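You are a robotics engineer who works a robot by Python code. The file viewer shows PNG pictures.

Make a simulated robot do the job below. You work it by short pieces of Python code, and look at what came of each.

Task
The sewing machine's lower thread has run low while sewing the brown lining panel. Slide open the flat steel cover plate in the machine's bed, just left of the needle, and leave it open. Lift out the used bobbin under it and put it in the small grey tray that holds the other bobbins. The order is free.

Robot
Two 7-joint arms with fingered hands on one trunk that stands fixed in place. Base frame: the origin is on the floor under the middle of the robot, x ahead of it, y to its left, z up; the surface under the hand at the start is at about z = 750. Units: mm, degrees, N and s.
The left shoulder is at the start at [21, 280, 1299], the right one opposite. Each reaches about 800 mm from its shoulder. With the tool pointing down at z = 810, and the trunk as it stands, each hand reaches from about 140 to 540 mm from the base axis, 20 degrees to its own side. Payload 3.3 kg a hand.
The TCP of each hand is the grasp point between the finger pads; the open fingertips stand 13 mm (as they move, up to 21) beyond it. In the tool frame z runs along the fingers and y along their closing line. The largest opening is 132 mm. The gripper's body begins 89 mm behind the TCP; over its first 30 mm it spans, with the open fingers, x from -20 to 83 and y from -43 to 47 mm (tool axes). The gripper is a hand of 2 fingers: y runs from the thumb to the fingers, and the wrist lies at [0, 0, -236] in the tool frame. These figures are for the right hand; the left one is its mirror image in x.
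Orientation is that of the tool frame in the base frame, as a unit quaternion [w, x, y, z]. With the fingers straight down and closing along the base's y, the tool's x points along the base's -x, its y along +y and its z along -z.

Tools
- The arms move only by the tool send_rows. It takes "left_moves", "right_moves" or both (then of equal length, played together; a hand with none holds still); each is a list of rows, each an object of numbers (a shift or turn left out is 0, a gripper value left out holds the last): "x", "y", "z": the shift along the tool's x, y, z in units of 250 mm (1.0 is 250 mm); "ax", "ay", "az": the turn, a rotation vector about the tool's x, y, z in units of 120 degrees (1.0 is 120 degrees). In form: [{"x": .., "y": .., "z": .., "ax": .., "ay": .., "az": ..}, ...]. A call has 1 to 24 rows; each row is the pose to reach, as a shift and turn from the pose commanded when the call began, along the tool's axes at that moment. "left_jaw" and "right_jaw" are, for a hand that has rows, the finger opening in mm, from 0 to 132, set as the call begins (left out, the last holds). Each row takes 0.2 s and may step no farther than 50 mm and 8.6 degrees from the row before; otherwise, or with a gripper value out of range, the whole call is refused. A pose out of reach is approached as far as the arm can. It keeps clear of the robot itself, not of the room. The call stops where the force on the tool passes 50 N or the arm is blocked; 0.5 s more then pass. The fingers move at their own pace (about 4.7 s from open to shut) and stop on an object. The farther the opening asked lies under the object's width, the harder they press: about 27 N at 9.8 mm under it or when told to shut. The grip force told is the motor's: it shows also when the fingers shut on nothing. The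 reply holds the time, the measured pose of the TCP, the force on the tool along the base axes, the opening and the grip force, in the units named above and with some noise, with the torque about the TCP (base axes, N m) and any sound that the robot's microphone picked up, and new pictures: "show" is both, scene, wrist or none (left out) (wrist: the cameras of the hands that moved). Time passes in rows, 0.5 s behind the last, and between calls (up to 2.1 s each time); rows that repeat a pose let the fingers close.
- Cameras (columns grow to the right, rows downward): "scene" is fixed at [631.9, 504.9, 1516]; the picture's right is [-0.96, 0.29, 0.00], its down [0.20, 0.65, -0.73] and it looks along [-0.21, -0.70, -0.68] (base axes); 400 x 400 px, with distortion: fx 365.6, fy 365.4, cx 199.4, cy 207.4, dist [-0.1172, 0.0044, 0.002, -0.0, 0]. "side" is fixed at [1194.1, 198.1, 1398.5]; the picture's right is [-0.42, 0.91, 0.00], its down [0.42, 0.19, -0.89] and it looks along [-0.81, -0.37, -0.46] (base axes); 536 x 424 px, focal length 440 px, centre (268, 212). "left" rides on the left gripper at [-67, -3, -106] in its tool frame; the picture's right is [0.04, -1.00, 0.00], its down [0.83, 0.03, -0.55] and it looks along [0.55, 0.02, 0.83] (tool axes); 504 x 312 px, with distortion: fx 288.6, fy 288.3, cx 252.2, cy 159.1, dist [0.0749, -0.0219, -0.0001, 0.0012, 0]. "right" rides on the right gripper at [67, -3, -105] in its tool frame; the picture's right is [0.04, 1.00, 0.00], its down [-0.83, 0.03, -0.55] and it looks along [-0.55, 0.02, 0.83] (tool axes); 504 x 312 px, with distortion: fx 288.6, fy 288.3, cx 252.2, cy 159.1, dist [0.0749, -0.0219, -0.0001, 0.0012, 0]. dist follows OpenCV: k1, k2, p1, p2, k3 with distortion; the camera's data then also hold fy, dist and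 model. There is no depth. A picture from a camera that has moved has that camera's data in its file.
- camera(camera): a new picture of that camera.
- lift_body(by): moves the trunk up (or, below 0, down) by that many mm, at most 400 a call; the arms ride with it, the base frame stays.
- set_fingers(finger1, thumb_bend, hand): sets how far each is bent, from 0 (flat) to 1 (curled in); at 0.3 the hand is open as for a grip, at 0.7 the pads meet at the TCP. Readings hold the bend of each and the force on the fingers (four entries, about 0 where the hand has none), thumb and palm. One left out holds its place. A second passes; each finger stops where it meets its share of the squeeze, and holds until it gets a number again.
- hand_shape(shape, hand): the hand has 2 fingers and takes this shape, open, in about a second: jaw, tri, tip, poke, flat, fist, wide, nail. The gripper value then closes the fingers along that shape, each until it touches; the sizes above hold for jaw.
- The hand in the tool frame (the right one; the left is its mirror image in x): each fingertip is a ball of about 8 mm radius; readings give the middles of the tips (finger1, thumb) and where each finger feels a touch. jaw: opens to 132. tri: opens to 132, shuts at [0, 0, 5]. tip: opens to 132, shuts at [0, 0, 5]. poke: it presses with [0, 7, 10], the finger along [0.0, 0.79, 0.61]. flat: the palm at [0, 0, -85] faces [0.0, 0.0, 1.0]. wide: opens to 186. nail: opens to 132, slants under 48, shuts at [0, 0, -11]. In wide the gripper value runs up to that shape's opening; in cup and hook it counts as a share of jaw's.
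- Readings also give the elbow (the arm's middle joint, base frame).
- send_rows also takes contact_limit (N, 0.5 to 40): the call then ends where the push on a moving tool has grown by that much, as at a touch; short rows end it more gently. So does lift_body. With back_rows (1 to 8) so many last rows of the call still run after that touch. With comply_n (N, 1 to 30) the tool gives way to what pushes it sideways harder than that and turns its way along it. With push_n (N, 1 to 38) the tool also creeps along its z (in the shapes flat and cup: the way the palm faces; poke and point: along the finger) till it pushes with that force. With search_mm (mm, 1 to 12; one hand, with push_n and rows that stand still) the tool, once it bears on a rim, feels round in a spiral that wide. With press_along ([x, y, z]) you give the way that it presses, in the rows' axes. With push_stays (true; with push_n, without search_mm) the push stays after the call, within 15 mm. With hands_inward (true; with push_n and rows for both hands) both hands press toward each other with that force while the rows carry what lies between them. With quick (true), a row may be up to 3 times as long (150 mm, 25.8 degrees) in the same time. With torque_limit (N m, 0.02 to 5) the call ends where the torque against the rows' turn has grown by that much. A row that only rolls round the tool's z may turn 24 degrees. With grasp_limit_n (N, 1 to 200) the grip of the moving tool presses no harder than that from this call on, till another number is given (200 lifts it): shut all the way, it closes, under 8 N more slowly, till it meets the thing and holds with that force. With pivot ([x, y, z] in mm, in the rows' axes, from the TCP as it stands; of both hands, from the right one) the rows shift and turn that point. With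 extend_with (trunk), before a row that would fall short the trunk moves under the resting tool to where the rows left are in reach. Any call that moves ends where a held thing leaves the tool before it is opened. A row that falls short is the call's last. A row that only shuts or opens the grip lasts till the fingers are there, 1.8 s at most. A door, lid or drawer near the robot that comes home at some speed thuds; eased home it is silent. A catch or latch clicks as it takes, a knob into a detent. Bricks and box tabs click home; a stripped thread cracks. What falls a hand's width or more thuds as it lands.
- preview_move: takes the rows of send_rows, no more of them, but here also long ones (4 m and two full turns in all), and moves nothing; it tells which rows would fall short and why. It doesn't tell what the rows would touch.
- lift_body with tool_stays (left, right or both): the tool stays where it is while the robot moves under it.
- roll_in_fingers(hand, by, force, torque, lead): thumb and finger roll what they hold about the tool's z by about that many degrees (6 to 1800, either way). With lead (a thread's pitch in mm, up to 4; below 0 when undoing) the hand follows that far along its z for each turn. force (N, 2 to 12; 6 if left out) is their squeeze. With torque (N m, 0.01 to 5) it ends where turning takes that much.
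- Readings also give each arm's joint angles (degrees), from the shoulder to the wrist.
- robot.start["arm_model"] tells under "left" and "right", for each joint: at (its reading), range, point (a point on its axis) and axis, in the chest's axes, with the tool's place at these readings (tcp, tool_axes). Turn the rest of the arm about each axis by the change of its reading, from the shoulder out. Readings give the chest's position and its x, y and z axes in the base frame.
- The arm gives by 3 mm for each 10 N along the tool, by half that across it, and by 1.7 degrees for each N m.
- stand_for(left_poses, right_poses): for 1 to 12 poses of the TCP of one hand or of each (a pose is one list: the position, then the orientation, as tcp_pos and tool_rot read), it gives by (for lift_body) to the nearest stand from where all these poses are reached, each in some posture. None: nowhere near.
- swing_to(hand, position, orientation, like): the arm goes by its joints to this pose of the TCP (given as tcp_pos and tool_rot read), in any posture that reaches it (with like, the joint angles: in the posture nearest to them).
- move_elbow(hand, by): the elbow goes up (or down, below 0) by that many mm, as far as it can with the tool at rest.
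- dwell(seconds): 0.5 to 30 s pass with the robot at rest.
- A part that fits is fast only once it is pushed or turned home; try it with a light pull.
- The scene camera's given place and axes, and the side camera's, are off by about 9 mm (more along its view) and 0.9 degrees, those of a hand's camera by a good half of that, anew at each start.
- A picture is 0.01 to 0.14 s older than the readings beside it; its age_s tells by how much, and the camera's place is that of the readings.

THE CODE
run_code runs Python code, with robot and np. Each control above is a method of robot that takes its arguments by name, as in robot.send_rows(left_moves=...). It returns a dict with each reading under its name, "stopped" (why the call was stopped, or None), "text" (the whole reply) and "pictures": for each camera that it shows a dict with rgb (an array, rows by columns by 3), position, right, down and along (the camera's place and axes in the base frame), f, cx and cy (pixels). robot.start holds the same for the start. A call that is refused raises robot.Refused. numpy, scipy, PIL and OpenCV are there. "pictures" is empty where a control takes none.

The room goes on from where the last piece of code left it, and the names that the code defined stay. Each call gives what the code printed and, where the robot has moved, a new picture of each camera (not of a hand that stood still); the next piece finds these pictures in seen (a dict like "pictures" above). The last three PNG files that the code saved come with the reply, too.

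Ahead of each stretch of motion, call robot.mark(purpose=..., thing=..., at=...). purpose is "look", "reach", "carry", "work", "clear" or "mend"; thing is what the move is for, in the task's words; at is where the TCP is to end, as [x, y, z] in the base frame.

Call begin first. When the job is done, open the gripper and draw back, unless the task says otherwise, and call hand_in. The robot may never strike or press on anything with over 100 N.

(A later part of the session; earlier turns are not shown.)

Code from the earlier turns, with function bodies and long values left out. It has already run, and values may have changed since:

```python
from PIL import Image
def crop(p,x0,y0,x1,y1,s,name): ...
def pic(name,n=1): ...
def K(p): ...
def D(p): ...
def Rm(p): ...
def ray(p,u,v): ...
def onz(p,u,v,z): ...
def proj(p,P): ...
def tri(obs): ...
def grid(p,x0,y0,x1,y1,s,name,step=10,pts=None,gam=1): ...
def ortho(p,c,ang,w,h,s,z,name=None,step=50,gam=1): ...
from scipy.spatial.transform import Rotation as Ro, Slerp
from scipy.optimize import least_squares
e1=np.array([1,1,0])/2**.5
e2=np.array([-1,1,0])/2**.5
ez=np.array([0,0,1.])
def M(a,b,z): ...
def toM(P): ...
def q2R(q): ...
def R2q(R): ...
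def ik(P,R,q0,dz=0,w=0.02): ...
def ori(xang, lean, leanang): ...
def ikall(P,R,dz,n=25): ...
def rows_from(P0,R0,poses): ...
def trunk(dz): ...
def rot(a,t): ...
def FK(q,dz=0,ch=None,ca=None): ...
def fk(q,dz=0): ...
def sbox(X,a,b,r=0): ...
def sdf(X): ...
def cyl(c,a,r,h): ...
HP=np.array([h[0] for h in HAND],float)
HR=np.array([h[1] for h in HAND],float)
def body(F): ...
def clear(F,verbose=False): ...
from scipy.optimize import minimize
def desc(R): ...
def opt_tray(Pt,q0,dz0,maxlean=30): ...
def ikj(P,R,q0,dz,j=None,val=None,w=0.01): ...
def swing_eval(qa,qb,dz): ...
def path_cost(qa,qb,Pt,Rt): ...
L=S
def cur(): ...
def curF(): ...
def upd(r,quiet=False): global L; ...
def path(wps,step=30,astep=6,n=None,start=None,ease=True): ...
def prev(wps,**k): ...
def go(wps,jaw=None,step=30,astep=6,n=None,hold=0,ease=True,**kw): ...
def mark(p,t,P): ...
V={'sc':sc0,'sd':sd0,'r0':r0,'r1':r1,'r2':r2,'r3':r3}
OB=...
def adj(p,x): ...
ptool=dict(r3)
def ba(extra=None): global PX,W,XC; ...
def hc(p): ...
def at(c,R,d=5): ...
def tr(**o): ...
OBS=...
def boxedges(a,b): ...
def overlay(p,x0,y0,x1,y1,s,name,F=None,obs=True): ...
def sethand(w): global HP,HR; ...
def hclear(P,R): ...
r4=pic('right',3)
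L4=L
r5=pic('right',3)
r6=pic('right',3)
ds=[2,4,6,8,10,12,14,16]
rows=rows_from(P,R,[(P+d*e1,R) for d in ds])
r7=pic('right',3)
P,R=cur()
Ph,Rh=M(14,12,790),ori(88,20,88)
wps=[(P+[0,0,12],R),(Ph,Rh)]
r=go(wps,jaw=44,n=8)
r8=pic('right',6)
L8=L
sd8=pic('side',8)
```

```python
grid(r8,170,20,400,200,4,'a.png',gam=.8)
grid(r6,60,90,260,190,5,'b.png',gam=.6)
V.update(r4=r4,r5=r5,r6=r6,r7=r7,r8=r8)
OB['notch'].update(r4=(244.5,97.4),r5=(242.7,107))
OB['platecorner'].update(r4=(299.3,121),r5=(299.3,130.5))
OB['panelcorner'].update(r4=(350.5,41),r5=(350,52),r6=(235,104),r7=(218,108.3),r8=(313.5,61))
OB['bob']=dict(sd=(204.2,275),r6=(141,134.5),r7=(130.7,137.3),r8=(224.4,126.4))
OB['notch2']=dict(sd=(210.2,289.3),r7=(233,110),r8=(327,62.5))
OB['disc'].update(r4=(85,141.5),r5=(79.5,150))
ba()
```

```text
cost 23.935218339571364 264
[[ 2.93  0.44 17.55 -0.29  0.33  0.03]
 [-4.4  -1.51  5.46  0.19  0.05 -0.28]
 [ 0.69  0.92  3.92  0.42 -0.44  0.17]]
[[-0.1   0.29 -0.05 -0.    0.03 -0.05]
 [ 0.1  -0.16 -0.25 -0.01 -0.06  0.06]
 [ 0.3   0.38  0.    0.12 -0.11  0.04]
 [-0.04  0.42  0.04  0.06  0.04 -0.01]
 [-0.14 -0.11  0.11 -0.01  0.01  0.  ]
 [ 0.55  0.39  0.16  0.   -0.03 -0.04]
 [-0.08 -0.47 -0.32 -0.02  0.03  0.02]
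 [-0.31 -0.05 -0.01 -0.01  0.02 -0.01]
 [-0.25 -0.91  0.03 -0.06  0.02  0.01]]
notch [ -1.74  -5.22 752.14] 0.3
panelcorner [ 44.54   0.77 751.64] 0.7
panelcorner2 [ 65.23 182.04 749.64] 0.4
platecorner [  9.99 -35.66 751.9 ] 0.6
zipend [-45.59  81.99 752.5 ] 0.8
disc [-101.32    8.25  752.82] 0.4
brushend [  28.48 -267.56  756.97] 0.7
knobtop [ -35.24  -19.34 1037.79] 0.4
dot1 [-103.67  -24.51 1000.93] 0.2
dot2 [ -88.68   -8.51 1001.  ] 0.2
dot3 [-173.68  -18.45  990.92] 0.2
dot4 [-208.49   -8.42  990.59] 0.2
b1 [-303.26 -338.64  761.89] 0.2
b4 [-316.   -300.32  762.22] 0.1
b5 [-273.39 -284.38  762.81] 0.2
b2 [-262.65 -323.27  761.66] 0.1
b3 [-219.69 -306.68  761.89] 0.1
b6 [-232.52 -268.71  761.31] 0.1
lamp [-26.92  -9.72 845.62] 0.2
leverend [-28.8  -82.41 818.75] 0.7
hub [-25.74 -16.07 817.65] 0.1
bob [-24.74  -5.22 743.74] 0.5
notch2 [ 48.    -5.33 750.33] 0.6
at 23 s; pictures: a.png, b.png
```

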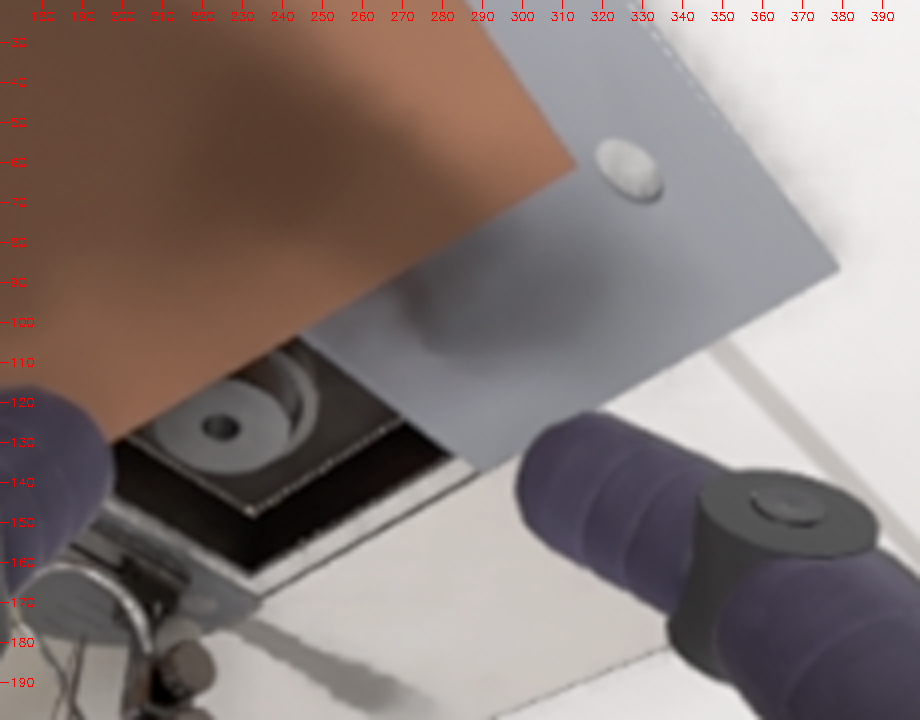

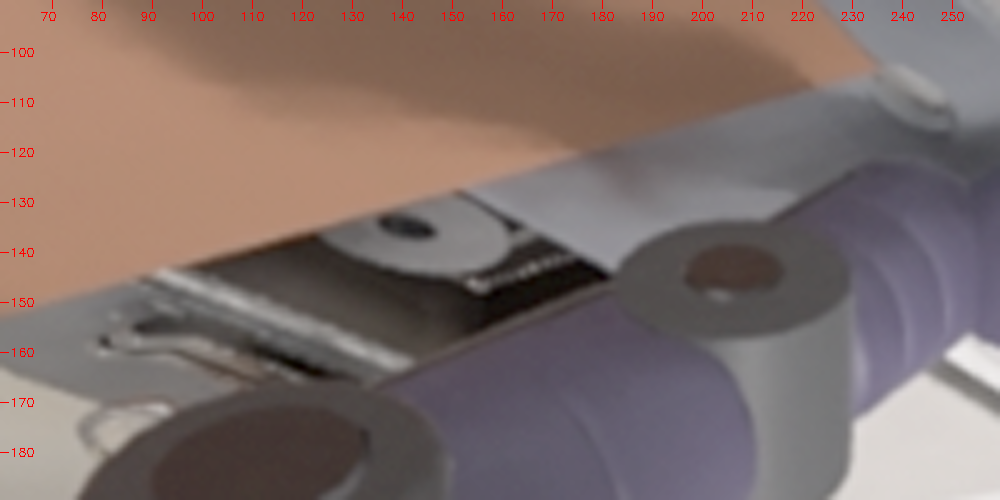

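```python
p=W['r8']
for n,uv,z in [('pl out back',(379.5,86.3),751.5),('pl in back',(289.7,137.8),751.5),('pl in/panel',(244,103),751.5),('recess corner',(234,169.3),751.5),('pocket corner',(232.5,163.8),750.3),('pocket back',(282.3,133),750.3),('pocket side',(198,143),750.3),('panel edge',(198,129.3),752),('panel corner',(313.5,61),752),('notch',(326.7,62),752)]:
    print(n,toM(onz(p,*uv,z)))
for z in (730,732,734,736,738): print('floor corner',z,toM(onz(p,232.3,147.3,z)),toM(onz(W['r6'],155.3,146.5,z)))
for z in (742,744,746): print('bob',z,toM(onz(p,224.4,126.4,z)),toM(onz(W['r6'],141,134.5,z)),toM(onz(W['sd'],204.2,275,z)))
a=ortho(p,M(-25,-5,0),45,70,70,7,751.5,step=10,gam=.6);b=ortho(p,M(-25,-5,0),45,70,70,7,744,step=10,gam=.6);c=ortho(p,M(-25,-5,0),45,70,70,7,735,step=10,gam=.6)
d=ortho(W['r6'],M(-25,-5,0),45,70,70,7,751.5,step=10,gam=.6)
Image.fromarray(np.vstack([np.hstack([a,b]),np.hstack([c,d])])).save('a.png')
print('guard',tr(r8=(202,166),r3=(206,161)),tr(r8=(186,160.5),r3=(195,157),r4=(149,141.5)))
print('screw',tr(r8=(224,211),r4=(197,209.5),r3=(219.5,194.5)))
```

```text
pl out back [ 59.37 -34.44 751.5 ]
pl in back [  3.11 -34.66 751.5 ]
pl in/panel [  3.07   4.76 751.5 ]
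recess corner [-46.99 -34.45 751.5 ]
pocket corner [-44.08 -30.22 750.3 ]
pocket back [  1.83 -29.18 750.3 ]
pocket side [-43.28   0.44 750.3 ]
panel edge [-31.22   9.34 752.  ]
panel corner [ 44.61   0.83 752.  ]
notch [ 48.61  -3.83 752.  ]
floor corner 730 [-49.86 -33.96 730.  ] [-53.88 -36.55 730.  ]
floor corner 732 [-47.96 -32.34 732.  ] [-50.32 -33.99 732.  ]
floor corner 734 [-46.06 -30.73 734.  ] [-46.76 -31.43 734.  ]
floor corner 736 [-44.16 -29.12 736.  ] [-43.2  -28.87 736.  ]
floor corner 738 [-42.26 -27.51 738.  ] [-39.64 -26.31 738.  ]
bob 742 [-26.48  -6.42 742.  ] [-27.06  -6.89 742.  ] [-27.73  -4.23 742.  ]
bob 744 [-24.77  -5.09 744.  ] [-23.65  -4.71 744.  ] [-24.95  -4.72 744.  ]
bob 746 [-23.06  -3.76 746.  ] [-20.23  -2.52 746.  ] [-22.17  -5.21 746.  ]
guard (array([-45.61,  -5.7 , 763.15]), np.float64(1.1)) (array([-50.39,   3.41, 763.33]), np.float64(1.9))
screw (array([-36.52, -18.61, 793.66]), np.float64(1.3))
at 23 s; pictures: a.png
```

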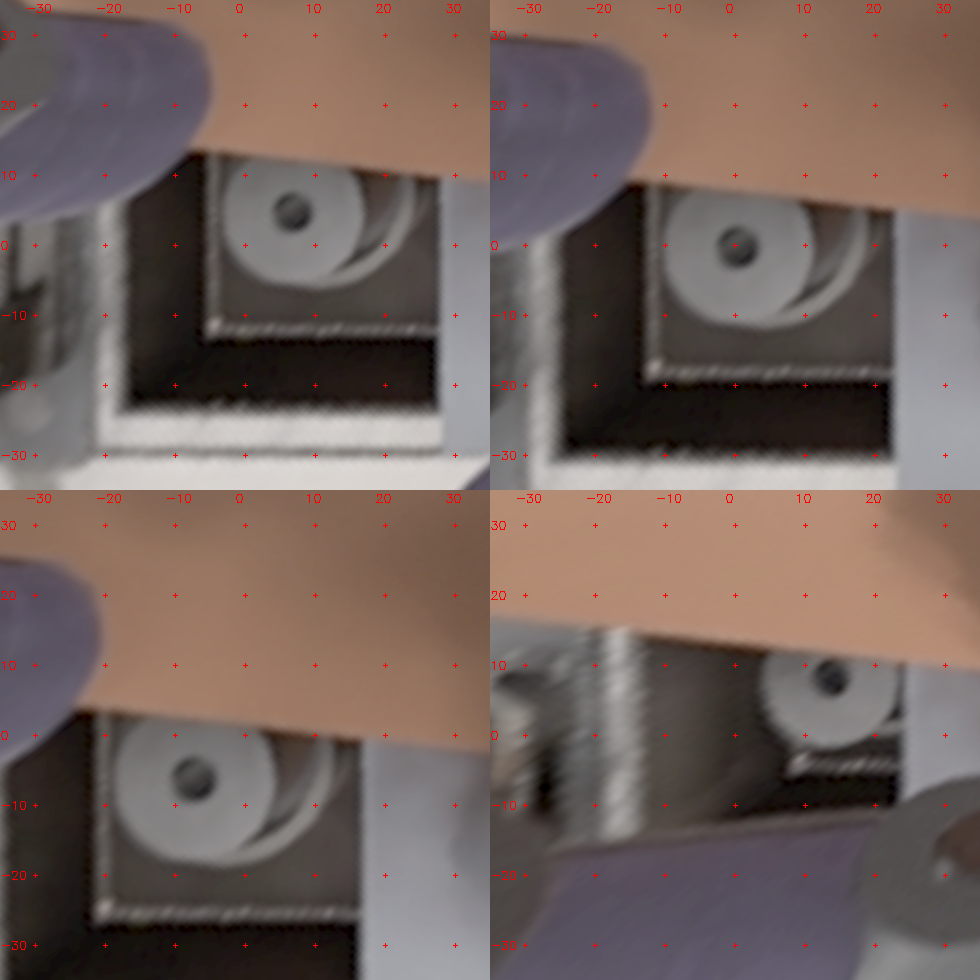

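```python
pt=adj(ptool,XC[2])
def onx(u,v,x):
    o,d=ray(pt,u,v);return o+d*(x-o[0])/d[0]
for x in (8,9.5,11):
    print(x,'w43 DIP',onx(366.5,147.5,x),onx(141.5,141,x),'PIP',onx(437,207,x),onx(42,193,x))
    print(x,'w0 DIP',onx(311,141.5,x),onx(201.5,141.7,x),'PIP',onx(382,193.5,x),onx(109,183,x))
grid(r8,280,105,480,250,5,'a.png',gam=.7)
grid(r8,10,100,210,245,5,'b.png',gam=.7)
for l in (L4,L8): print(l['right_fingertips'],l['right_bend'])
def ball(uvs):
    ds=np.array([ray(pt,*uv)[1] for uv in uvs]);o=pt['position']
    s=least_squares(lambda x:np.linalg.norm(np.cross(ds,np.array([0,x[0],x[1]])-o),axis=1)-x[2],[np.sign(uvs[0][0]-252)*30,5,8]);return s.x,s.fun
print(ball([(298.7,140),(302,129),(308,124),(316,122.2),(301,148.5)]),ball([(197.8,135),(195,125.5),(187,118),(178,115.7),(196,143.5)]))
```

```text
8 w43 DIP [  8.    43.91 -12.66] [  8.   -38.14 -14.08] PIP [  8.    52.92 -43.64] [  8.   -55.08 -43.08]
8 w0 DIP [ 8.   23.94 -9.69] [  8.   -17.02 -12.89] PIP [  8.    39.7  -38.75] [  8.   -39.84 -38.12]
9.5 w43 DIP [  9.5   42.67 -15.18] [  9.5  -37.13 -16.55] PIP [  9.5   51.43 -45.3 ] [  9.5  -53.61 -44.76]
9.5 w0 DIP [  9.5   23.24 -12.28] [  9.5  -16.59 -15.4 ] PIP [  9.5   38.58 -40.55] [  9.5  -38.79 -39.93]
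11 w43 DIP [ 11.    41.43 -17.69] [ 11.   -36.13 -19.03] PIP [ 11.    49.94 -46.97] [ 11.   -52.14 -46.44]
11 w0 DIP [ 11.    22.55 -14.88] [ 11.   -16.17 -17.91] PIP [ 11.    37.45 -42.35] [ 11.   -37.74 -41.75]
[[-0.1, 7.1, 5.4], [-0.5, -5.6, 4.4]] [0.7, 0.7]
[[0.0, 29.4, 5.8], [0.3, -30.8, 5.6]] [0.57, 0.57]
(array([30.11,  6.28,  7.49]), array([-0.1 ,  0.04,  0.05, -0.05,  0.05])) (array([-29.91,   5.26,   8.27]), array([-0.01, -0.  ,  0.02, -0.01,  0.01]))
at 23 s; pictures: a.png, b.png
```

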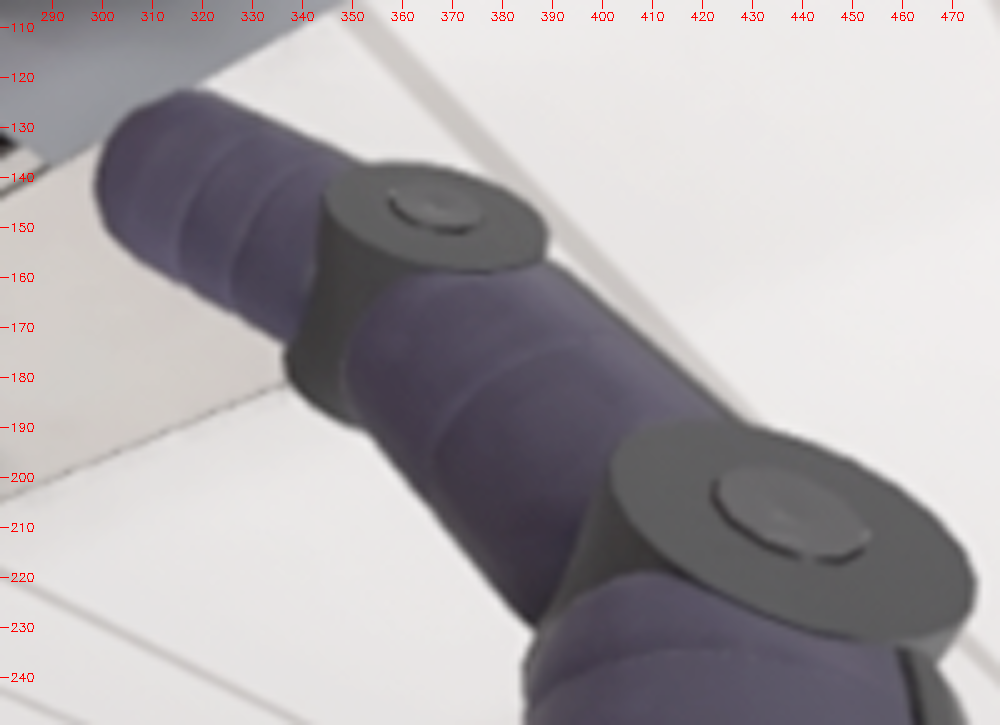

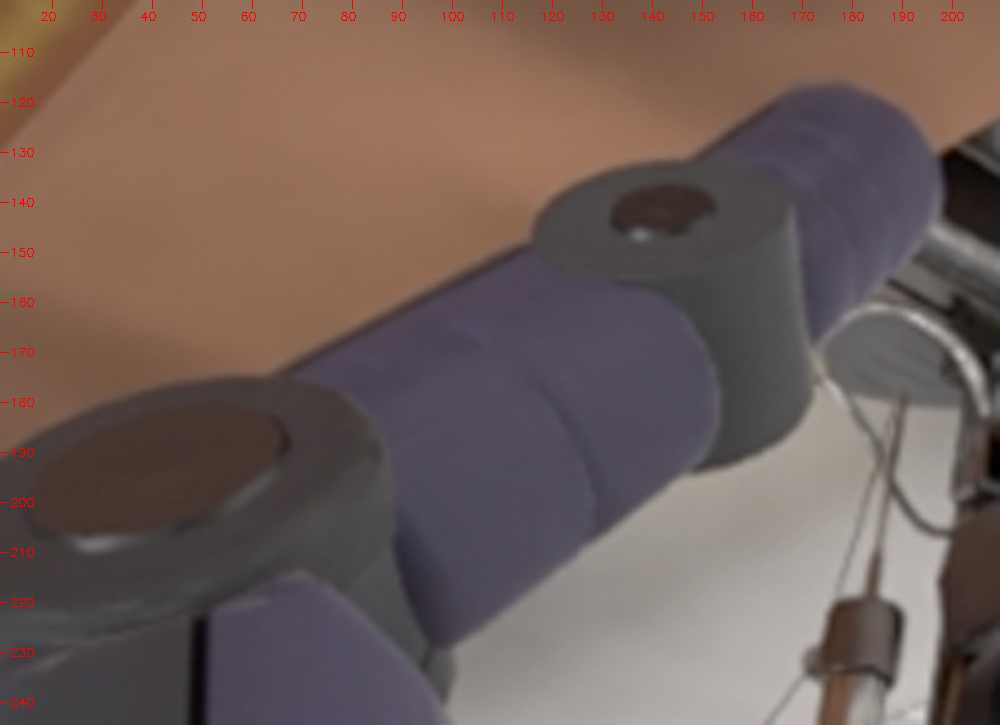

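```python
OBS['bars']=([-62,-26,752],[-44,4,845],2);OBS['clamp']=([-50,-25,785],[-35,-11,805],1)
def fingers(sep):
    w=sep-16;a1=np.radians(42-11*w/43);a2=np.radians(27-12*w/43);s=np.linspace(0,1,13)[:,None]
    t1=np.array([0,sep/2,5.3]);t2=np.array([0,-sep/2,5.3])
    f1=t1+s*24*np.array([0,np.sin(a1),-np.cos(a1)]);f2=t2+s*23.5*np.array([0,-np.sin(a2),-np.cos(a2)])
    return np.vstack([f1,f2]),np.r_[[7.5]*13,[8.3]*13]
POCK={'right':([-100,-80,700],[-44,80,750.3]),'right2':([-100,-80,700],[-47,80,751.5]),'back':([-100,-80,700],[80,-29.6,750.3]),'back2':([-100,-80,700],[80,-35,751.5]),
'front':([-100,20,700],[80,80,750.3]),'front2':([-100,25,700],[80,80,752]),'left':([3.1,-80,700],[80,80,751.5]),'floor':([-100,-80,700],[80,80,735.3])}
def pock(P,R,sep,panel=False):
    X,r=fingers(sep);Xm=toM(P+X@R.T);B=dict(POCK)
    if panel: B['panel']=([-100,9.5,751.5],[80,80,752.3])
    return np.array([[(sbox(Xm,*b)-r)[:13].min(),(sbox(Xm,*b)-r)[13:].min()] for b in B.values()])
sethand(22)
def pose(x):
    R=ori(x[0],x[1],x[0])@Ro.from_euler('x',x[2],degrees=True).as_matrix();return at(M(x[3],x[4],x[5]),R,5.3),R
for panel in (False,True):
  for zc,sep in ((745,37.3),(747,36.2),(749,33.8)):
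    for xa in (65,75,85,95,105):
        X=lambda x:[xa,x[0],x[1],x[2],x[3],zc]
        def con(x):
            P,R=pose(X(x));return np.r_[pock(P,R,sep,panel).ravel()[:14]-x[4],pock(P,R,sep,panel).ravel()[16:]-x[4],sdf(P+HP@R.T)[0]-HR-2]
        s=minimize(lambda x:-x[4],[30,0,-22,-6,0],bounds=[(10,45),(-2,2),(-40,0),(-20,10),(-10,10)],constraints=[dict(type='ineq',fun=con)],method='SLSQP')
        print(panel,zc,xa,s.x,hclear(*pose(X(s.x))),ikj(*pose(X(s.x)),np.array(L['right_joint angles']),-140)[1].round())
```

```text
False 745 65 [ 15.53  -1.86 -10.43  -5.25  -3.9 ] (2, 'headmid', [-26.0, -33.0, -112.0]) 0.0
False 745 75 [ 19.28  -2.   -22.    -6.    -2.53] (2, 'headmid', [-26.0, -33.0, -112.0]) 0.0
False 745 85 [ 21.13  -2.   -22.34  -6.71  -0.53] (2, 'headmid', [-26.0, -33.0, -112.0]) 0.0
False 745 95 [ 20.73  -2.   -22.85  -2.23  -2.23] (2, 'headmid', [0.0, 0.0, -105.0]) 0.0
False 745 105 [ 19.33  -1.02 -22.49   3.26  -4.15] (2, 'headmid', [-26.0, -33.0, -112.0]) 0.0
False 747 65 [ 15.56  -2.   -10.76  -5.4   -2.56] (2, 'headmid', [-26.0, -33.0, -112.0]) 0.0
False 747 75 [ 19.19  -2.   -22.    -5.9   -1.21] (2, 'headmid', [-26.0, -33.0, -112.0]) 0.0
False 747 85 [ 20.95  -2.   -21.99  -6.48   0.64] (2, 'headmid', [-26.0, -33.0, -112.0]) 0.0
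False 747 95 [ 20.44  -2.   -22.3   -2.01  -1.08] (2, 'headmid', [0.0, 0.0, -105.0]) 0.0
False 747 105 [ 19.08  -2.   -21.76   2.91  -2.83] (2, 'headmid', [0.0, 0.0, -105.0]) 0.0
False 749 65 [ 15.77  -2.   -11.49  -5.43  -0.68] (2, 'headmid', [-26.0, -33.0, -112.0]) 0.0
False 749 75 [ 19.1   -2.   -22.    -5.82   0.54] (2, 'headmid', [-26.0, -33.0, -112.0]) 0.0
False 749 85 [ 20.8   -2.   -21.83  -6.27   2.26] (2, 'headmid', [-26.0, -33.0, -112.0]) 0.0
False 749 95 [ 20.22  -2.   -21.84  -1.98   0.5 ] (2, 'headmid', [0.0, 0.0, -105.0]) 0.0
False 749 105 [ 19.24  -2.   -21.49   2.59  -1.14] (2, 'headmid', [-26.0, -33.0, -112.0]) 0.0
True 745 65 [ 22.3   -2.   -22.    -6.    -7.87] (7, 'headmid', [-26.0, -33.0, -112.0]) 0.0
True 745 75 [ 22.3   -2.   -22.    -6.    -7.87] (5, 'headmid', [-26.0, -33.0, -112.0]) 0.0
True 745 85 [ 22.3   -2.   -22.    -6.    -7.87] (4, 'headmid', [-26.0, -33.0, -112.0]) 0.0
True 745 95 [ 22.3   -2.   -22.    -6.    -7.87] (2, 'headmid', [-26.0, -33.0, -112.0]) 0.0
True 745 105 [ 31.39  -1.1  -20.91  -7.38  -6.52] (2, 'bars', [0.0, -29.0, -15.0]) 0.0
True 747 65 [ 30.04  -2.   -22.    -6.    -7.92] (11, 'bars', [0.0, -19.0, 5.0]) 0.0
True 747 75 [ 30.04  -2.   -22.    -6.    -7.92] (8, 'bars', [0.0, -19.0, 5.0]) 0.0
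True 747 85 [ 30.04  -2.   -22.    -6.    -7.92] (5, 'bars', [0.0, -19.0, 5.0]) 0.0
True 747 95 [ 30.47  -1.15 -21.11 -12.41  -3.31] (2, 'bars', [0.0, -19.0, 5.0]) 0.0
True 747 105 [ 29.12  -2.   -19.33  -7.07  -5.42] (2, 'bars', [0.0, -19.0, 5.0]) 0.0
True 749 65 [11.61  0.74 -9.13  3.62 -7.81] (2, 'head', [0.0, 0.0, -150.0]) 0.0
True 749 75 [ 13.42   0.82 -12.8    4.85  -7.81] (2, 'headmid', [-26.0, -33.0, -112.0]) 0.0
True 749 85 [ 25.23  -2.   -21.58 -12.1   -3.16] (2, 'headmid', [-26.0, -33.0, -112.0]) 0.0
True 749 95 [ 28.42  -2.   -20.02 -12.21  -1.68] (2, 'bars', [0.0, -19.0, 5.0]) 0.0
True 749 105 [ 25.45  -2.   -18.2   -6.37  -4.01] (2, 'bars', [0.0, -29.0, -15.0]) 0.0
at 23 s; pictures: none, as the robot has not moved
```

```python
Rp=ori(87,20,87);sethand(30)
Pp=at(M(-10,48,760.3),Rp)
wps=[(Pp+[3,0,14],Rp),(Pp+[0,0,3],Rp)]
print([hclear(P_,R_)[0] for P_,R_ in path(wps,n=6)])
mark('reach','brown lining panel',Pp)
r=go(wps,jaw=25,n=6)
P,R=cur()
mark('work','brown lining panel',Pp+20*e2)
ds=[0,0,0,0,0,1,3,6,9,12,15,18,20]
r=upd(robot.send_rows(right_moves=rows_from(P,R,[(P+d*e2,R) for d in ds]),push_n=4,press_along=[float(x) for x in R.T@-ez]))
print(r['text'].split('right_tcp_pos')[1])
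r9=pic('right',3);L9=L
grid(r9,0,0,504,312,2,'a.png',step=20)
grid(pic('side',4),150,200,310,320,6,'b.png')
```

```text
[22, 24, 21, 21, 22, 24]
t 25.0 stop None M [ -9.97  50.7  767.5 ] ori [87.4 20.3 88. ] F [0.4, -1.0, 1.0] w 23.6 g 0.1
   q [96.5, 13.6, -125.6, 85.2, -75.3, 1.3, 163.8] elbow [-100.97   88.39 1164.  ] chest [12.9, 0.1, 1159.6] tips [[-0.3, 20.3, 4.9], [0.6, -20.9, 5.1]]
    {'upper': (127.0, 'guard'), 'fore': (87.5, 'guard'), 'j5': (106.6, 'head'), 'j6': (53.9, 'guard'), 'hand': (23.0, 'guard')}
t 28.1 stop None M [ -9.9   69.72 767.  ] ori [87.2 20.2 88.1] F [1.3, -0.2, 2.8] w 25.1 g 0.1
   q [95.9, 12.6, -124.0, 88.6, -76.5, 0.0, 168.3] elbow [ -96.73   90.79 1162.4 ] chest [12.6, 0.3, 1159.6] tips [[-0.3, 20.3, 4.9], [0.6, -20.9, 5.1]]
    {'upper': (124.8, 'guard'), 'fore': (93.6, 'guard'), 'j5': (120.4, 'head'), 'j6': (64.9, 'guard'), 'hand': (40.4, 'guard')}
: [393.7, -274.7, 767.0]
right_tool_rot: [0.123, 0.713, 0.679, -0.125]
right_wrist_force: [1.3, -0.2, 2.8]
right_torque: [-0.02, -0.05, -0.03]
right_grip_width: 25.1
right_gripper_force: 0.1
right_shape: jaw
right_bend: [0.63, 0.63]
right_finger forces: [3.3, 0.0, 0.0, 0.0, 0.0, 0.0]
right_fingertips: [[-0.3, 20.3, 4.9], [0.6, -20.9, 5.1]]
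right_touch: [[4.6, 18.4, 14.1], -]
right_joint angles: [95.9, 12.6, -124.0, 88.6, -76.5, 0.0, 168.3]
right_elbow: [317.4, -321.2, 1162.4]
right joints allow a turn about the tool's z of: [0.0, -350.0]
trunk travel left (down, up): [-440.0, 321.0]
chest position: [12.6, 0.3, 1159.6]
chest axes: [[0.9992, 0.0, -0.0402], [0.0, 1.0, -0.0002], [0.0402, 0.0002, 0.9992]]
at 28 s; pictures: scene, right, side, a.png, b.png
```

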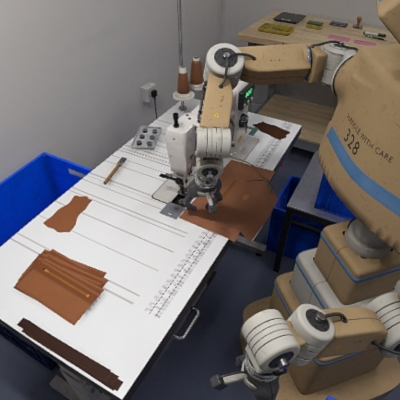

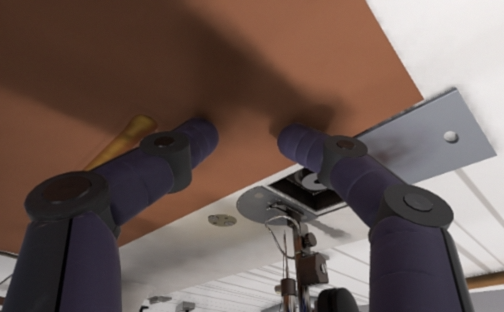

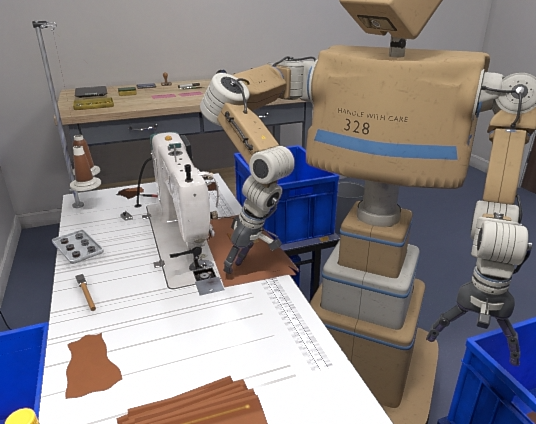

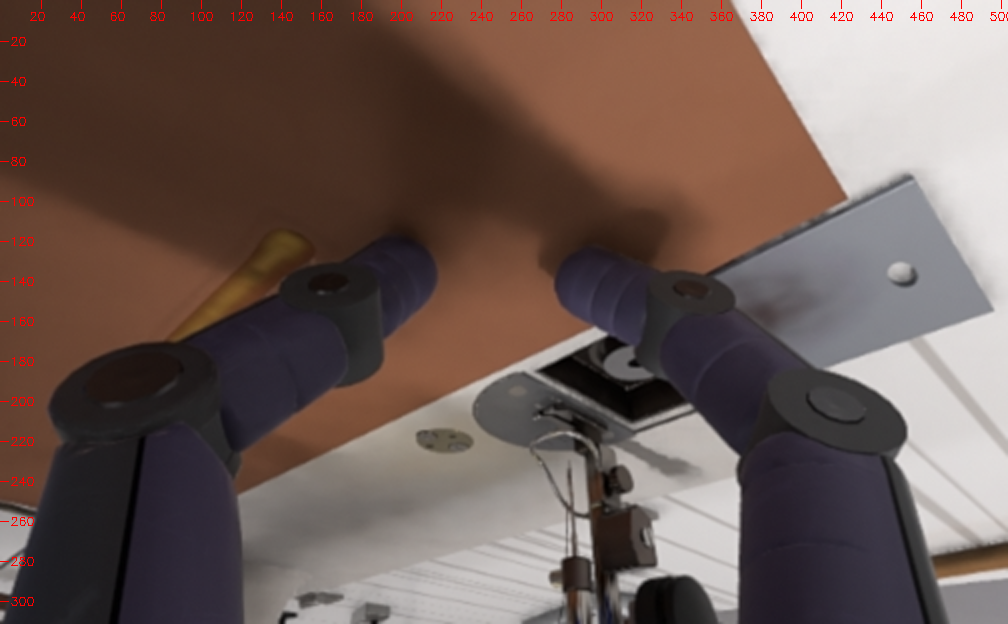

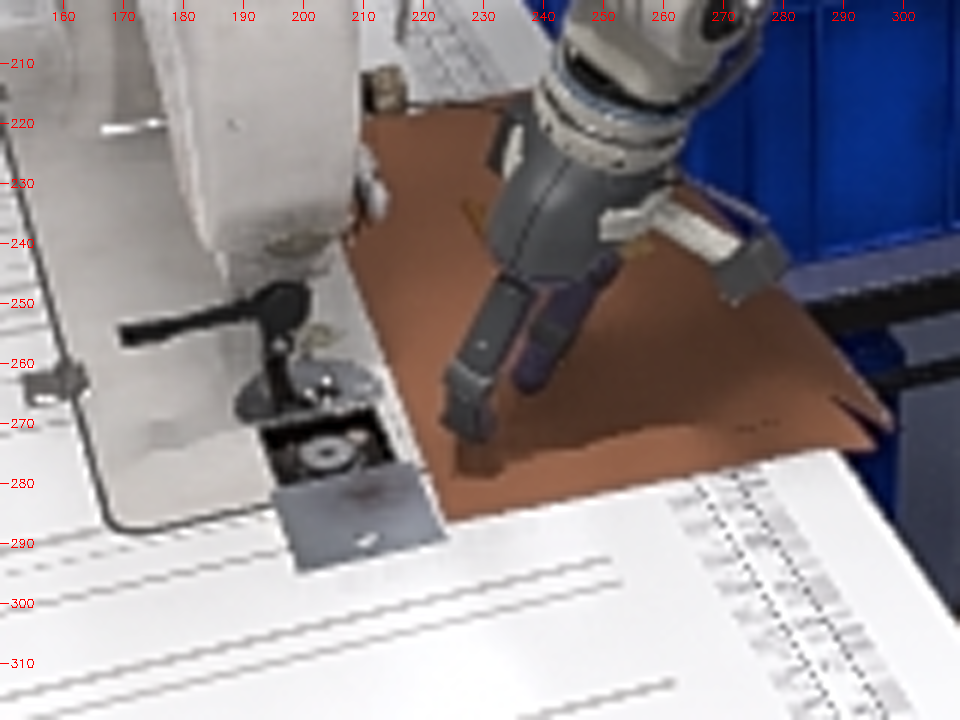

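```python
sd9=pic('side',8);sc9=pic('scene',8)
P,R=cur();sethand(23)
Rg=ori(86,24,86)
Pg=at(M(-22,-5.5,762),Rg,5.3)
wps=[(P+[0,0,10],R),(at(M(-12,22,772),Rg),Rg),(Pg+[0,2,6],Rg),(Pg,Rg)]
print([hclear(P_,R_)[0] for P_,R_ in path(wps,n=12)]);prev(wps)
mark('reach','used bobbin',Pg-[0,0,15.5])
r=go(wps,jaw=22,n=12)
r10=pic('right',6);L10=L;sd10=pic('side',6)
grid(r10,160,50,340,190,6,'a.png',gam=.6)
grid(sd10,160,170,270,300,7,'b.png')
```

```text
[38, 37, 36, 31, 25, 20, 18, 15, 13, 7, 4, 3]
every row is in reach
t 28.9 stop stopped in row 3 (right hand): the held thing left the tool; the commanded pose is now the measured one M [-10.25  69.23 775.8 ] ori [87.4 20.1 87.5] F [-0.8, -0.1, 1.2] w 21.6 g 0.0
   q [97.0, 13.0, -123.4, 89.4, -77.4, 0.8, 168.2] elbow [-100.76   87.75 1170.1 ] chest [12.8, 0.2, 1159.6] tips [[0.1, 17.6, 4.6], [0.5, -19.5, 4.1]]
    {'upper': (130.3, 'guard'), 'fore': (98.8, 'guard'), 'j5': (123.9, 'head'), 'j6': (64.6, 'guard'), 'hand': (38.2, 'guard')}
at 29 s; pictures: scene, right, side, a.png, b.png
```

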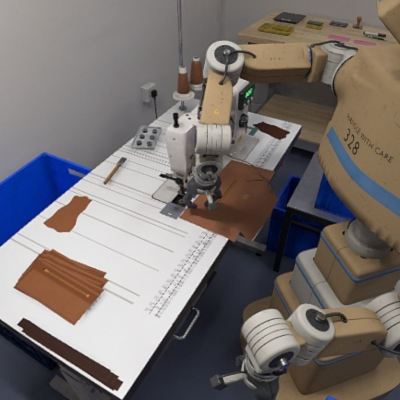

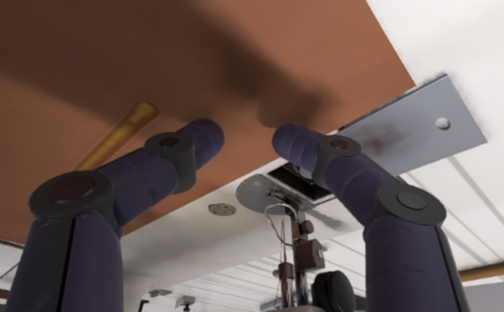

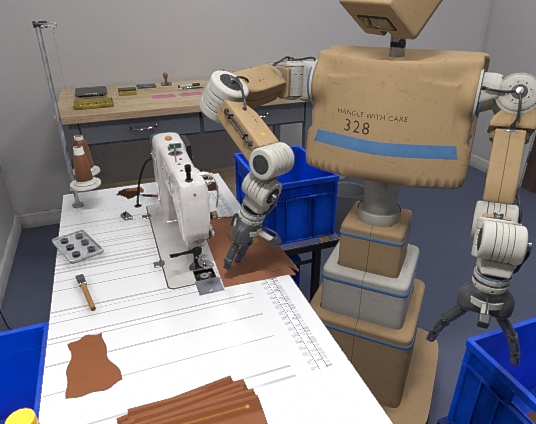

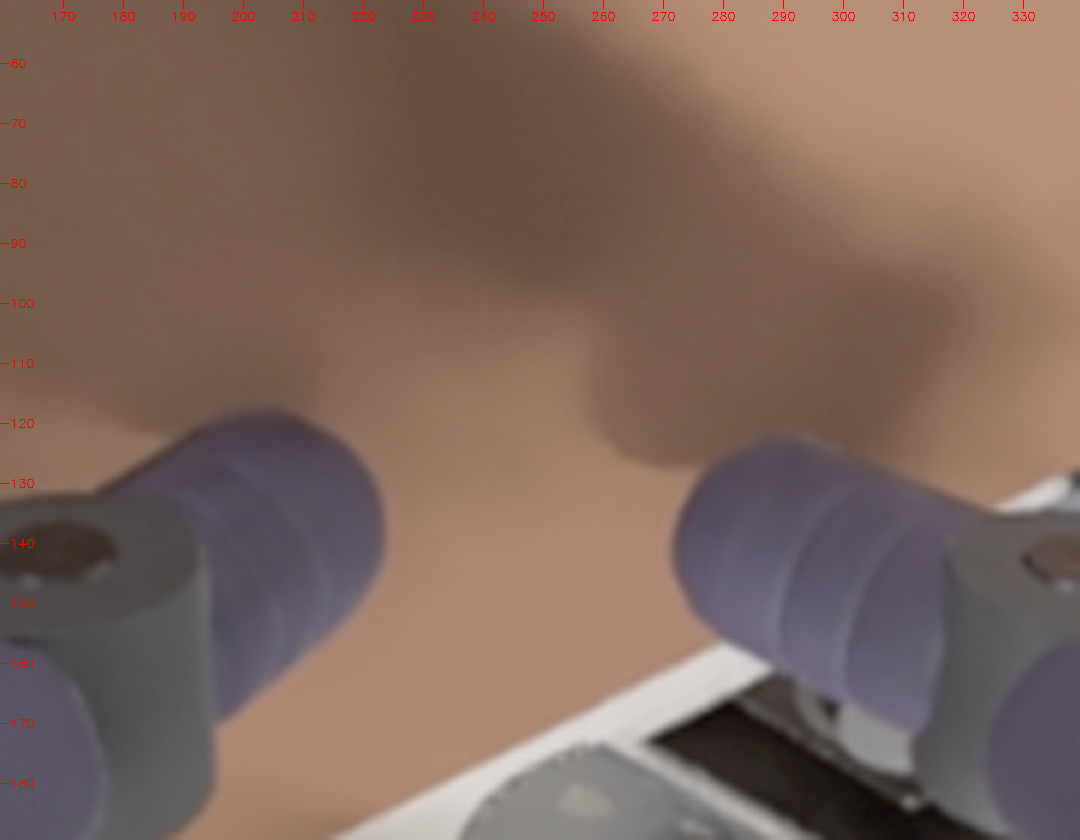

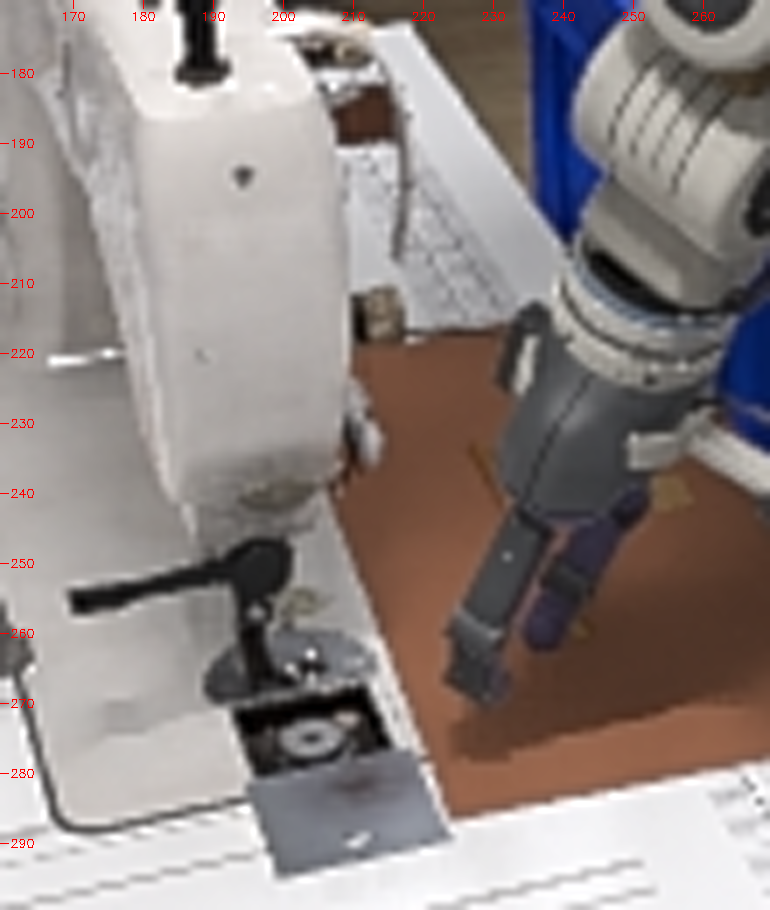

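```python
Rg=ori(86,26,86)
Pg=at(M(-22,-5.5,762),Rg,5.3)
wps=[(at(M(-13,22,772),Rg),Rg),(Pg+[0,2,5],Rg),(Pg,Rg)]
print([hclear(P_,R_)[0] for P_,R_ in path(wps,n=10)])
r=go(wps,n=10)
r10=pic('right',6);L10=L;sd10=pic('side',6)
grid(r10,160,50,340,190,6,'a.png',gam=.6)
grid(sd10,160,170,270,300,7,'b.png')
```

```text
[34, 30, 26, 23, 21, 19, 16, 8, 4, 3]
t 31.4 stop None M [-20.79  -2.12 765.5 ] ori [85.8 25.8 86.1] F [0.0, -0.1, -0.7] w 22.3 g 0.2
   q [94.4, 11.0, -129.8, 70.7, -76.6, 3.4, 154.3] elbow [ -89.66   95.32 1152.6 ] chest [13.0, -0.0, 1159.6] tips [[0.1, 17.6, 4.6], [0.0, -20.9, 5.1]]
    {'upper': (115.1, 'guard'), 'fore': (75.4, 'guard'), 'j5': (91.5, 'head'), 'j6': (32.4, 'head'), 'hand': (4.1, 'bars')}
at 31 s; pictures: scene, right, side, a.png, b.png
```

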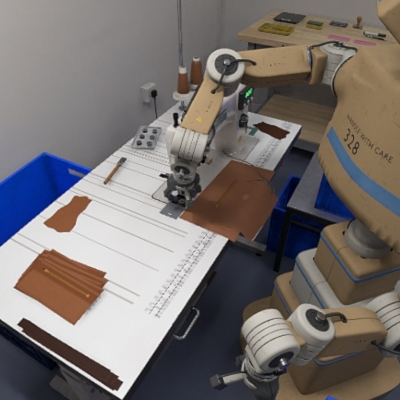

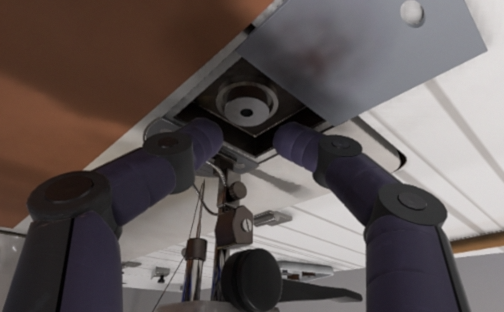

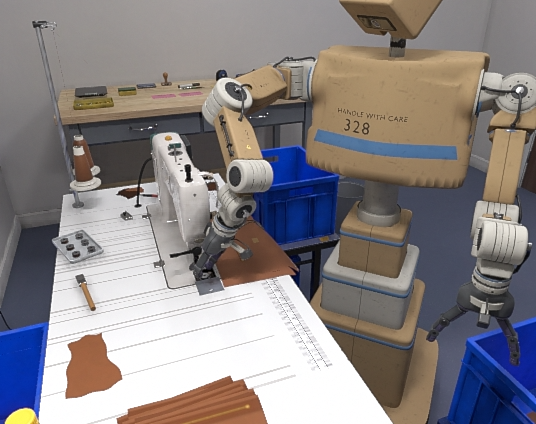

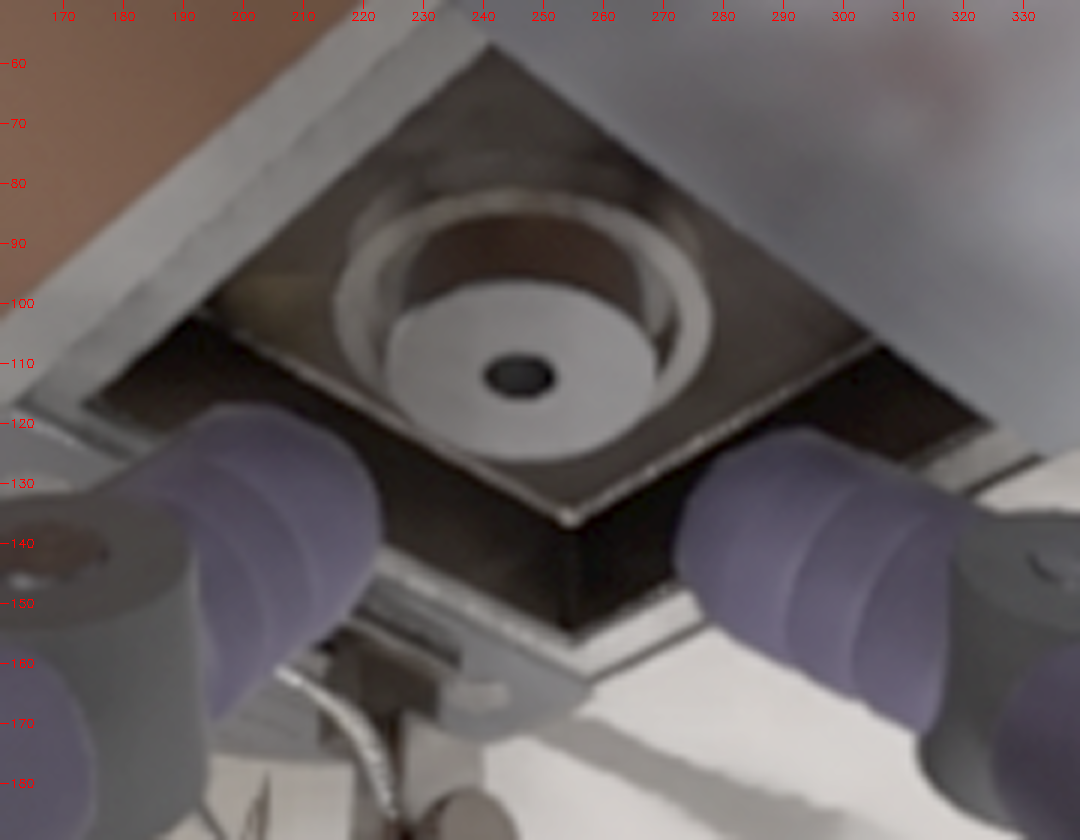

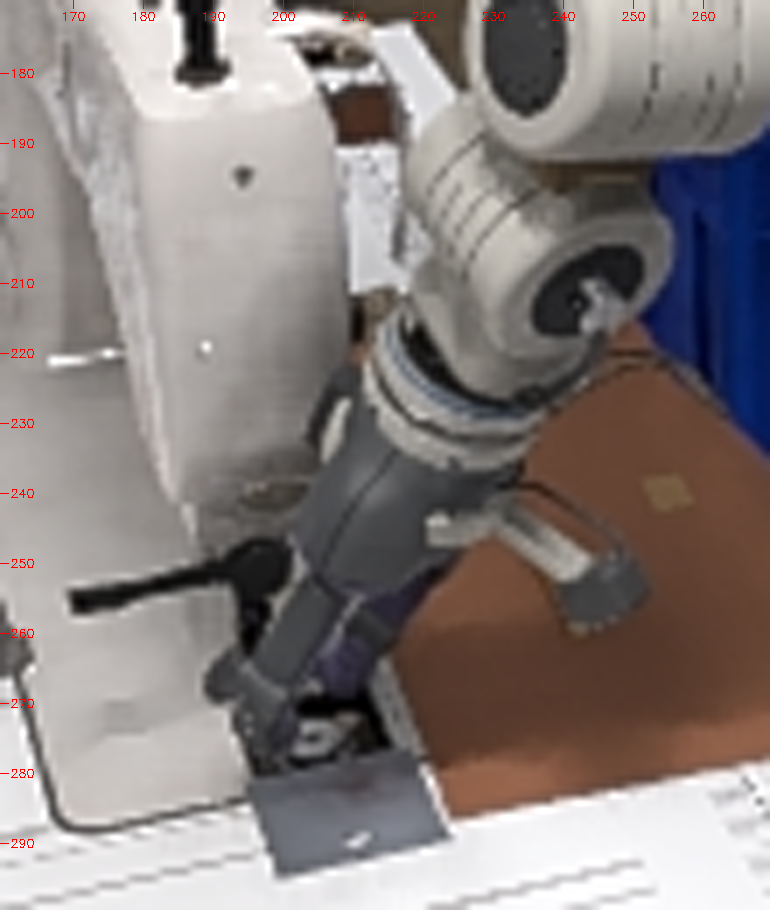

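```python
V.update(r10=r10)
OB['bob'].update(r10=(246.1,112.1))
OB['notch2'].update(r10=(411.5,12))
OB['pcorner']=dict(r8=(232.5,163.8),r10=(254.8,157.3))
OB['fcorner']=dict(r8=(232.3,147.3),r6=(155.3,146.5),r7=(145.5,148.5),r10=(254.5,135.8))
OB['plout']=dict(r8=(379.5,86.3),r10=(488,50),sd=(199.3,294.8))
ba()
p=W['r10'];zb=PX['bob'][2];zp=PX['pcorner'][2]
for n,uv,z in [('pl in back',(333.5,125.5),zp+1),('pl in front',(233,49.5),zp+1),('pocket corner',(254.8,157.3),zp),('pocket back',(325,120.3),zp),('pocket front r',(173,117),zp),('pocket front l',(241.3,56.5),zp),('bobL',(223.6,111),zb),('bobR',(268.8,111),zb),('bobT',(246,95.8),zb),('bobB',(246,126.3),zb)]:
    print(n,toM(onz(p,*uv,z)))
for z in (736,738,740): print(z,'ring',[toM(onz(p,*uv,z))[:2] for uv in [(215.3,100),(278,101),(246,80.7),(246,84.8)]])
# fingertips, as the same picture sees them
b1=ball([(272.2,140),(275,130),(281,123.3),(291,120.7),(275,150)])[0];b2=ball([(223.2,137),(220.5,127.5),(212,119.5),(201,116.7),(220,146)])[0]
def t2w(p,X): return p['position']+Rm(p).T@(Rm(pt)@(np.array(X)-pt['position']))
print(b1,b2,toM(t2w(p,[0,b1[0],b1[1]])),toM(t2w(p,[0,b2[0],b2[1]])),'tcp',toM(t2w(p,[0,0,0])),toM(cur()[0]))
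print([toM(t2w(p,t)) for t in L['right_fingertips']])
```

```text
cost 27.17700048737519 292
[[ 3.03  0.39 17.06 -0.29  0.33  0.04]
 [-4.25 -1.34  4.89  0.17  0.05 -0.27]
 [ 0.61  0.97  3.69  0.41 -0.45  0.18]]
[[-0.1   0.29 -0.05  0.    0.03 -0.05]
 [ 0.1  -0.14 -0.27 -0.   -0.06  0.06]
 [ 0.29  0.37 -0.    0.11 -0.1   0.04]
 [-0.06  0.44  0.06  0.06  0.04 -0.01]
 [-0.19 -0.07  0.16 -0.    0.01  0.  ]
 [ 0.49  0.43  0.22  0.01 -0.03 -0.04]
 [-0.09 -0.31 -0.39  0.01  0.04  0.03]
 [-0.35 -0.09  0.09 -0.01 -0.01  0.01]
 [-0.35 -0.79  0.04 -0.04  0.02  0.01]
 [ 0.14 -0.19 -0.2  -0.06  0.01 -0.02]]
notch [ -1.83  -5.12 752.18] 0.3
panelcorner [ 44.47   0.85 751.66] 1.1
panelcorner2 [ 65.1  182.2  749.72] 0.3
platecorner [  9.91 -35.57 751.94] 0.6
zipend [-45.71  82.13 752.53] 0.8
disc [-101.47    8.36  752.88] 0.4
brushend [  28.44 -267.61  756.9 ] 0.7
knobtop [ -35.32  -19.31 1037.93] 0.4
dot1 [-103.78  -24.48 1001.07] 0.2
dot2 [ -88.79   -8.47 1001.14] 0.2
dot3 [-173.81  -18.43  991.07] 0.2
dot4 [-208.63   -8.4   990.75] 0.2
b1 [-303.45 -338.75  761.87] 0.2
b4 [-316.19 -300.41  762.22] 0.1
b5 [-273.57 -284.46  762.8 ] 0.2
b2 [-262.85 -323.39  761.63] 0.1
b3 [-219.87 -306.78  761.85] 0.1
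b6 [-232.7  -268.79  761.29] 0.1
lamp [-27.01  -9.65 845.7 ] 0.2
leverend [-28.88 -82.38 818.79] 0.7
hub [-25.83 -16.01 817.71] 0.1
bob [-24.92  -5.28 743.83] 0.4
notch2 [ 47.9   -5.18 750.16] 0.6
pcorner [-45.11 -30.74 749.78] 0.1
fcorner [-44.36 -29.24 736.07] 0.7
plout [ 59.06 -34.71 751.65] 0.6
pl in back [  2.33 -35.37 750.78]
pl in front [  2.44  25.14 750.78]
pocket corner [-45.2  -30.73 749.78]
pocket back [  1.21 -30.49 749.78]
pocket front r [-45.38  20.54 749.78]
pocket front l [  1.57  20.69 749.78]
bobL [-31.82   2.62 743.83]
bobR [-16.9  -12.64 743.83]
bobT [-16.77   1.99 743.83]
bobB [-33.27 -13.02 743.83]
736 ring [array([-35.92,   5.14]), array([-15.02, -17.32]), array([-16.01,   2.95]), array([-17.88,   1.25])]
738 ring [array([-34.01,   6.39]), array([-13.55, -15.6 ]), array([-14.52,   4.24]), array([-16.34,   2.58])]
740 ring [array([-32.1 ,   7.64]), array([-12.07, -13.89]), array([-13.02,   5.53]), array([-14.81,   3.91])]
[19.1   5.08  8.29] [-19.13   5.     8.37] [ -9.47 -18.63 760.85] [-34.43  10.34 760.86] tcp [-20.28  -2.72 765.39] [-20.79  -2.12 765.5 ]
[array([-10.23, -17.3 , 761.24]), array([-35.61,  11.65, 760.77])]
at 31 s; pictures: none, as the robot has not moved
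```

```python
P,R=cur();d=-1.5*e1-2.3*e2
r=go([(P+d+[0,0,-5],R),(P+d+[0,0,-15.3],R)],n=7,contact_limit=4)
print(r['text'].split('right_tcp_pos')[1])
def tipsM(p): return [toM(t2w(hc(p),t)) for t in L['right_fingertips']]
r11=pic('right',5);L11=L
print(tipsM(r11))
grid(r11,160,70,340,210,6,'a.png',gam=.6,pts=proj(hc(r11),[PX['bob'],PX['pcorner']]))
```

```text
t 33.7 stop stopped in row 7 (right hand): the force on the tool changed by as much as was asked; the commanded pose now lies on the row's line, as far along as the tool got M [-21.    -5.44 754.1 ] ori [85.7 25.9 86.2] F [-3.1, -0.1, 1.9] w 22.1 g 0.0
   q [92.5, 10.7, -130.4, 68.4, -75.3, 2.7, 153.3] elbow [ -91.08   96.45 1143.7 ] chest [12.7, -0.0, 1159.6] tips [[0.1, 17.6, 4.6], [0.0, -20.9, 5.1]]
    {'upper': (106.0, 'guard'), 'fore': (65.8, 'guard'), 'j5': (83.3, 'head'), 'j6': (29.4, 'head'), 'hand': (1.0, 'bars')}
: [439.0, -335.7, 754.1]
right_tool_rot: [0.154, 0.715, 0.663, -0.163]
right_wrist_force: [-3.1, -0.1, 1.9]
right_torque: [0.0, -0.02, -0.01]
right_grip_width: 22.1
right_gripper_force: 0.0
right_shape: jaw
right_bend: [0.64, 0.63]
right_finger forces: [2.9, 0.0, 0.0, 0.1, 0.1, 0.0]
right_fingertips: [[0.1, 17.6, 4.6], [0.0, -20.9, 5.1]]
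right_touch: [[4.0, 31.1, -0.3], -]
right_joint angles: [92.5, 10.7, -130.4, 68.4, -75.3, 2.7, 153.3]
right_elbow: [317.4, -313.2, 1143.7]
right joints allow a turn about the tool's z of: [20.0, -330.0]
trunk travel left (down, up): [-441.0, 320.0]
chest position: [12.7, -0.0, 1159.6]
chest axes: [[0.9992, 0.0, -0.0403], [0.0, 1.0, 0.0], [0.0403, 0.0, 0.9992]]
stopped in row 7 (right hand): the force on the tool changed by as much as was asked; the commanded pose now lies on the row's line, as far along as the tool got
[array([-12.46, -19.67, 748.48]), array([-37.82,   9.3 , 747.98])]
at 34 s; pictures: scene, right, side, a.png
```

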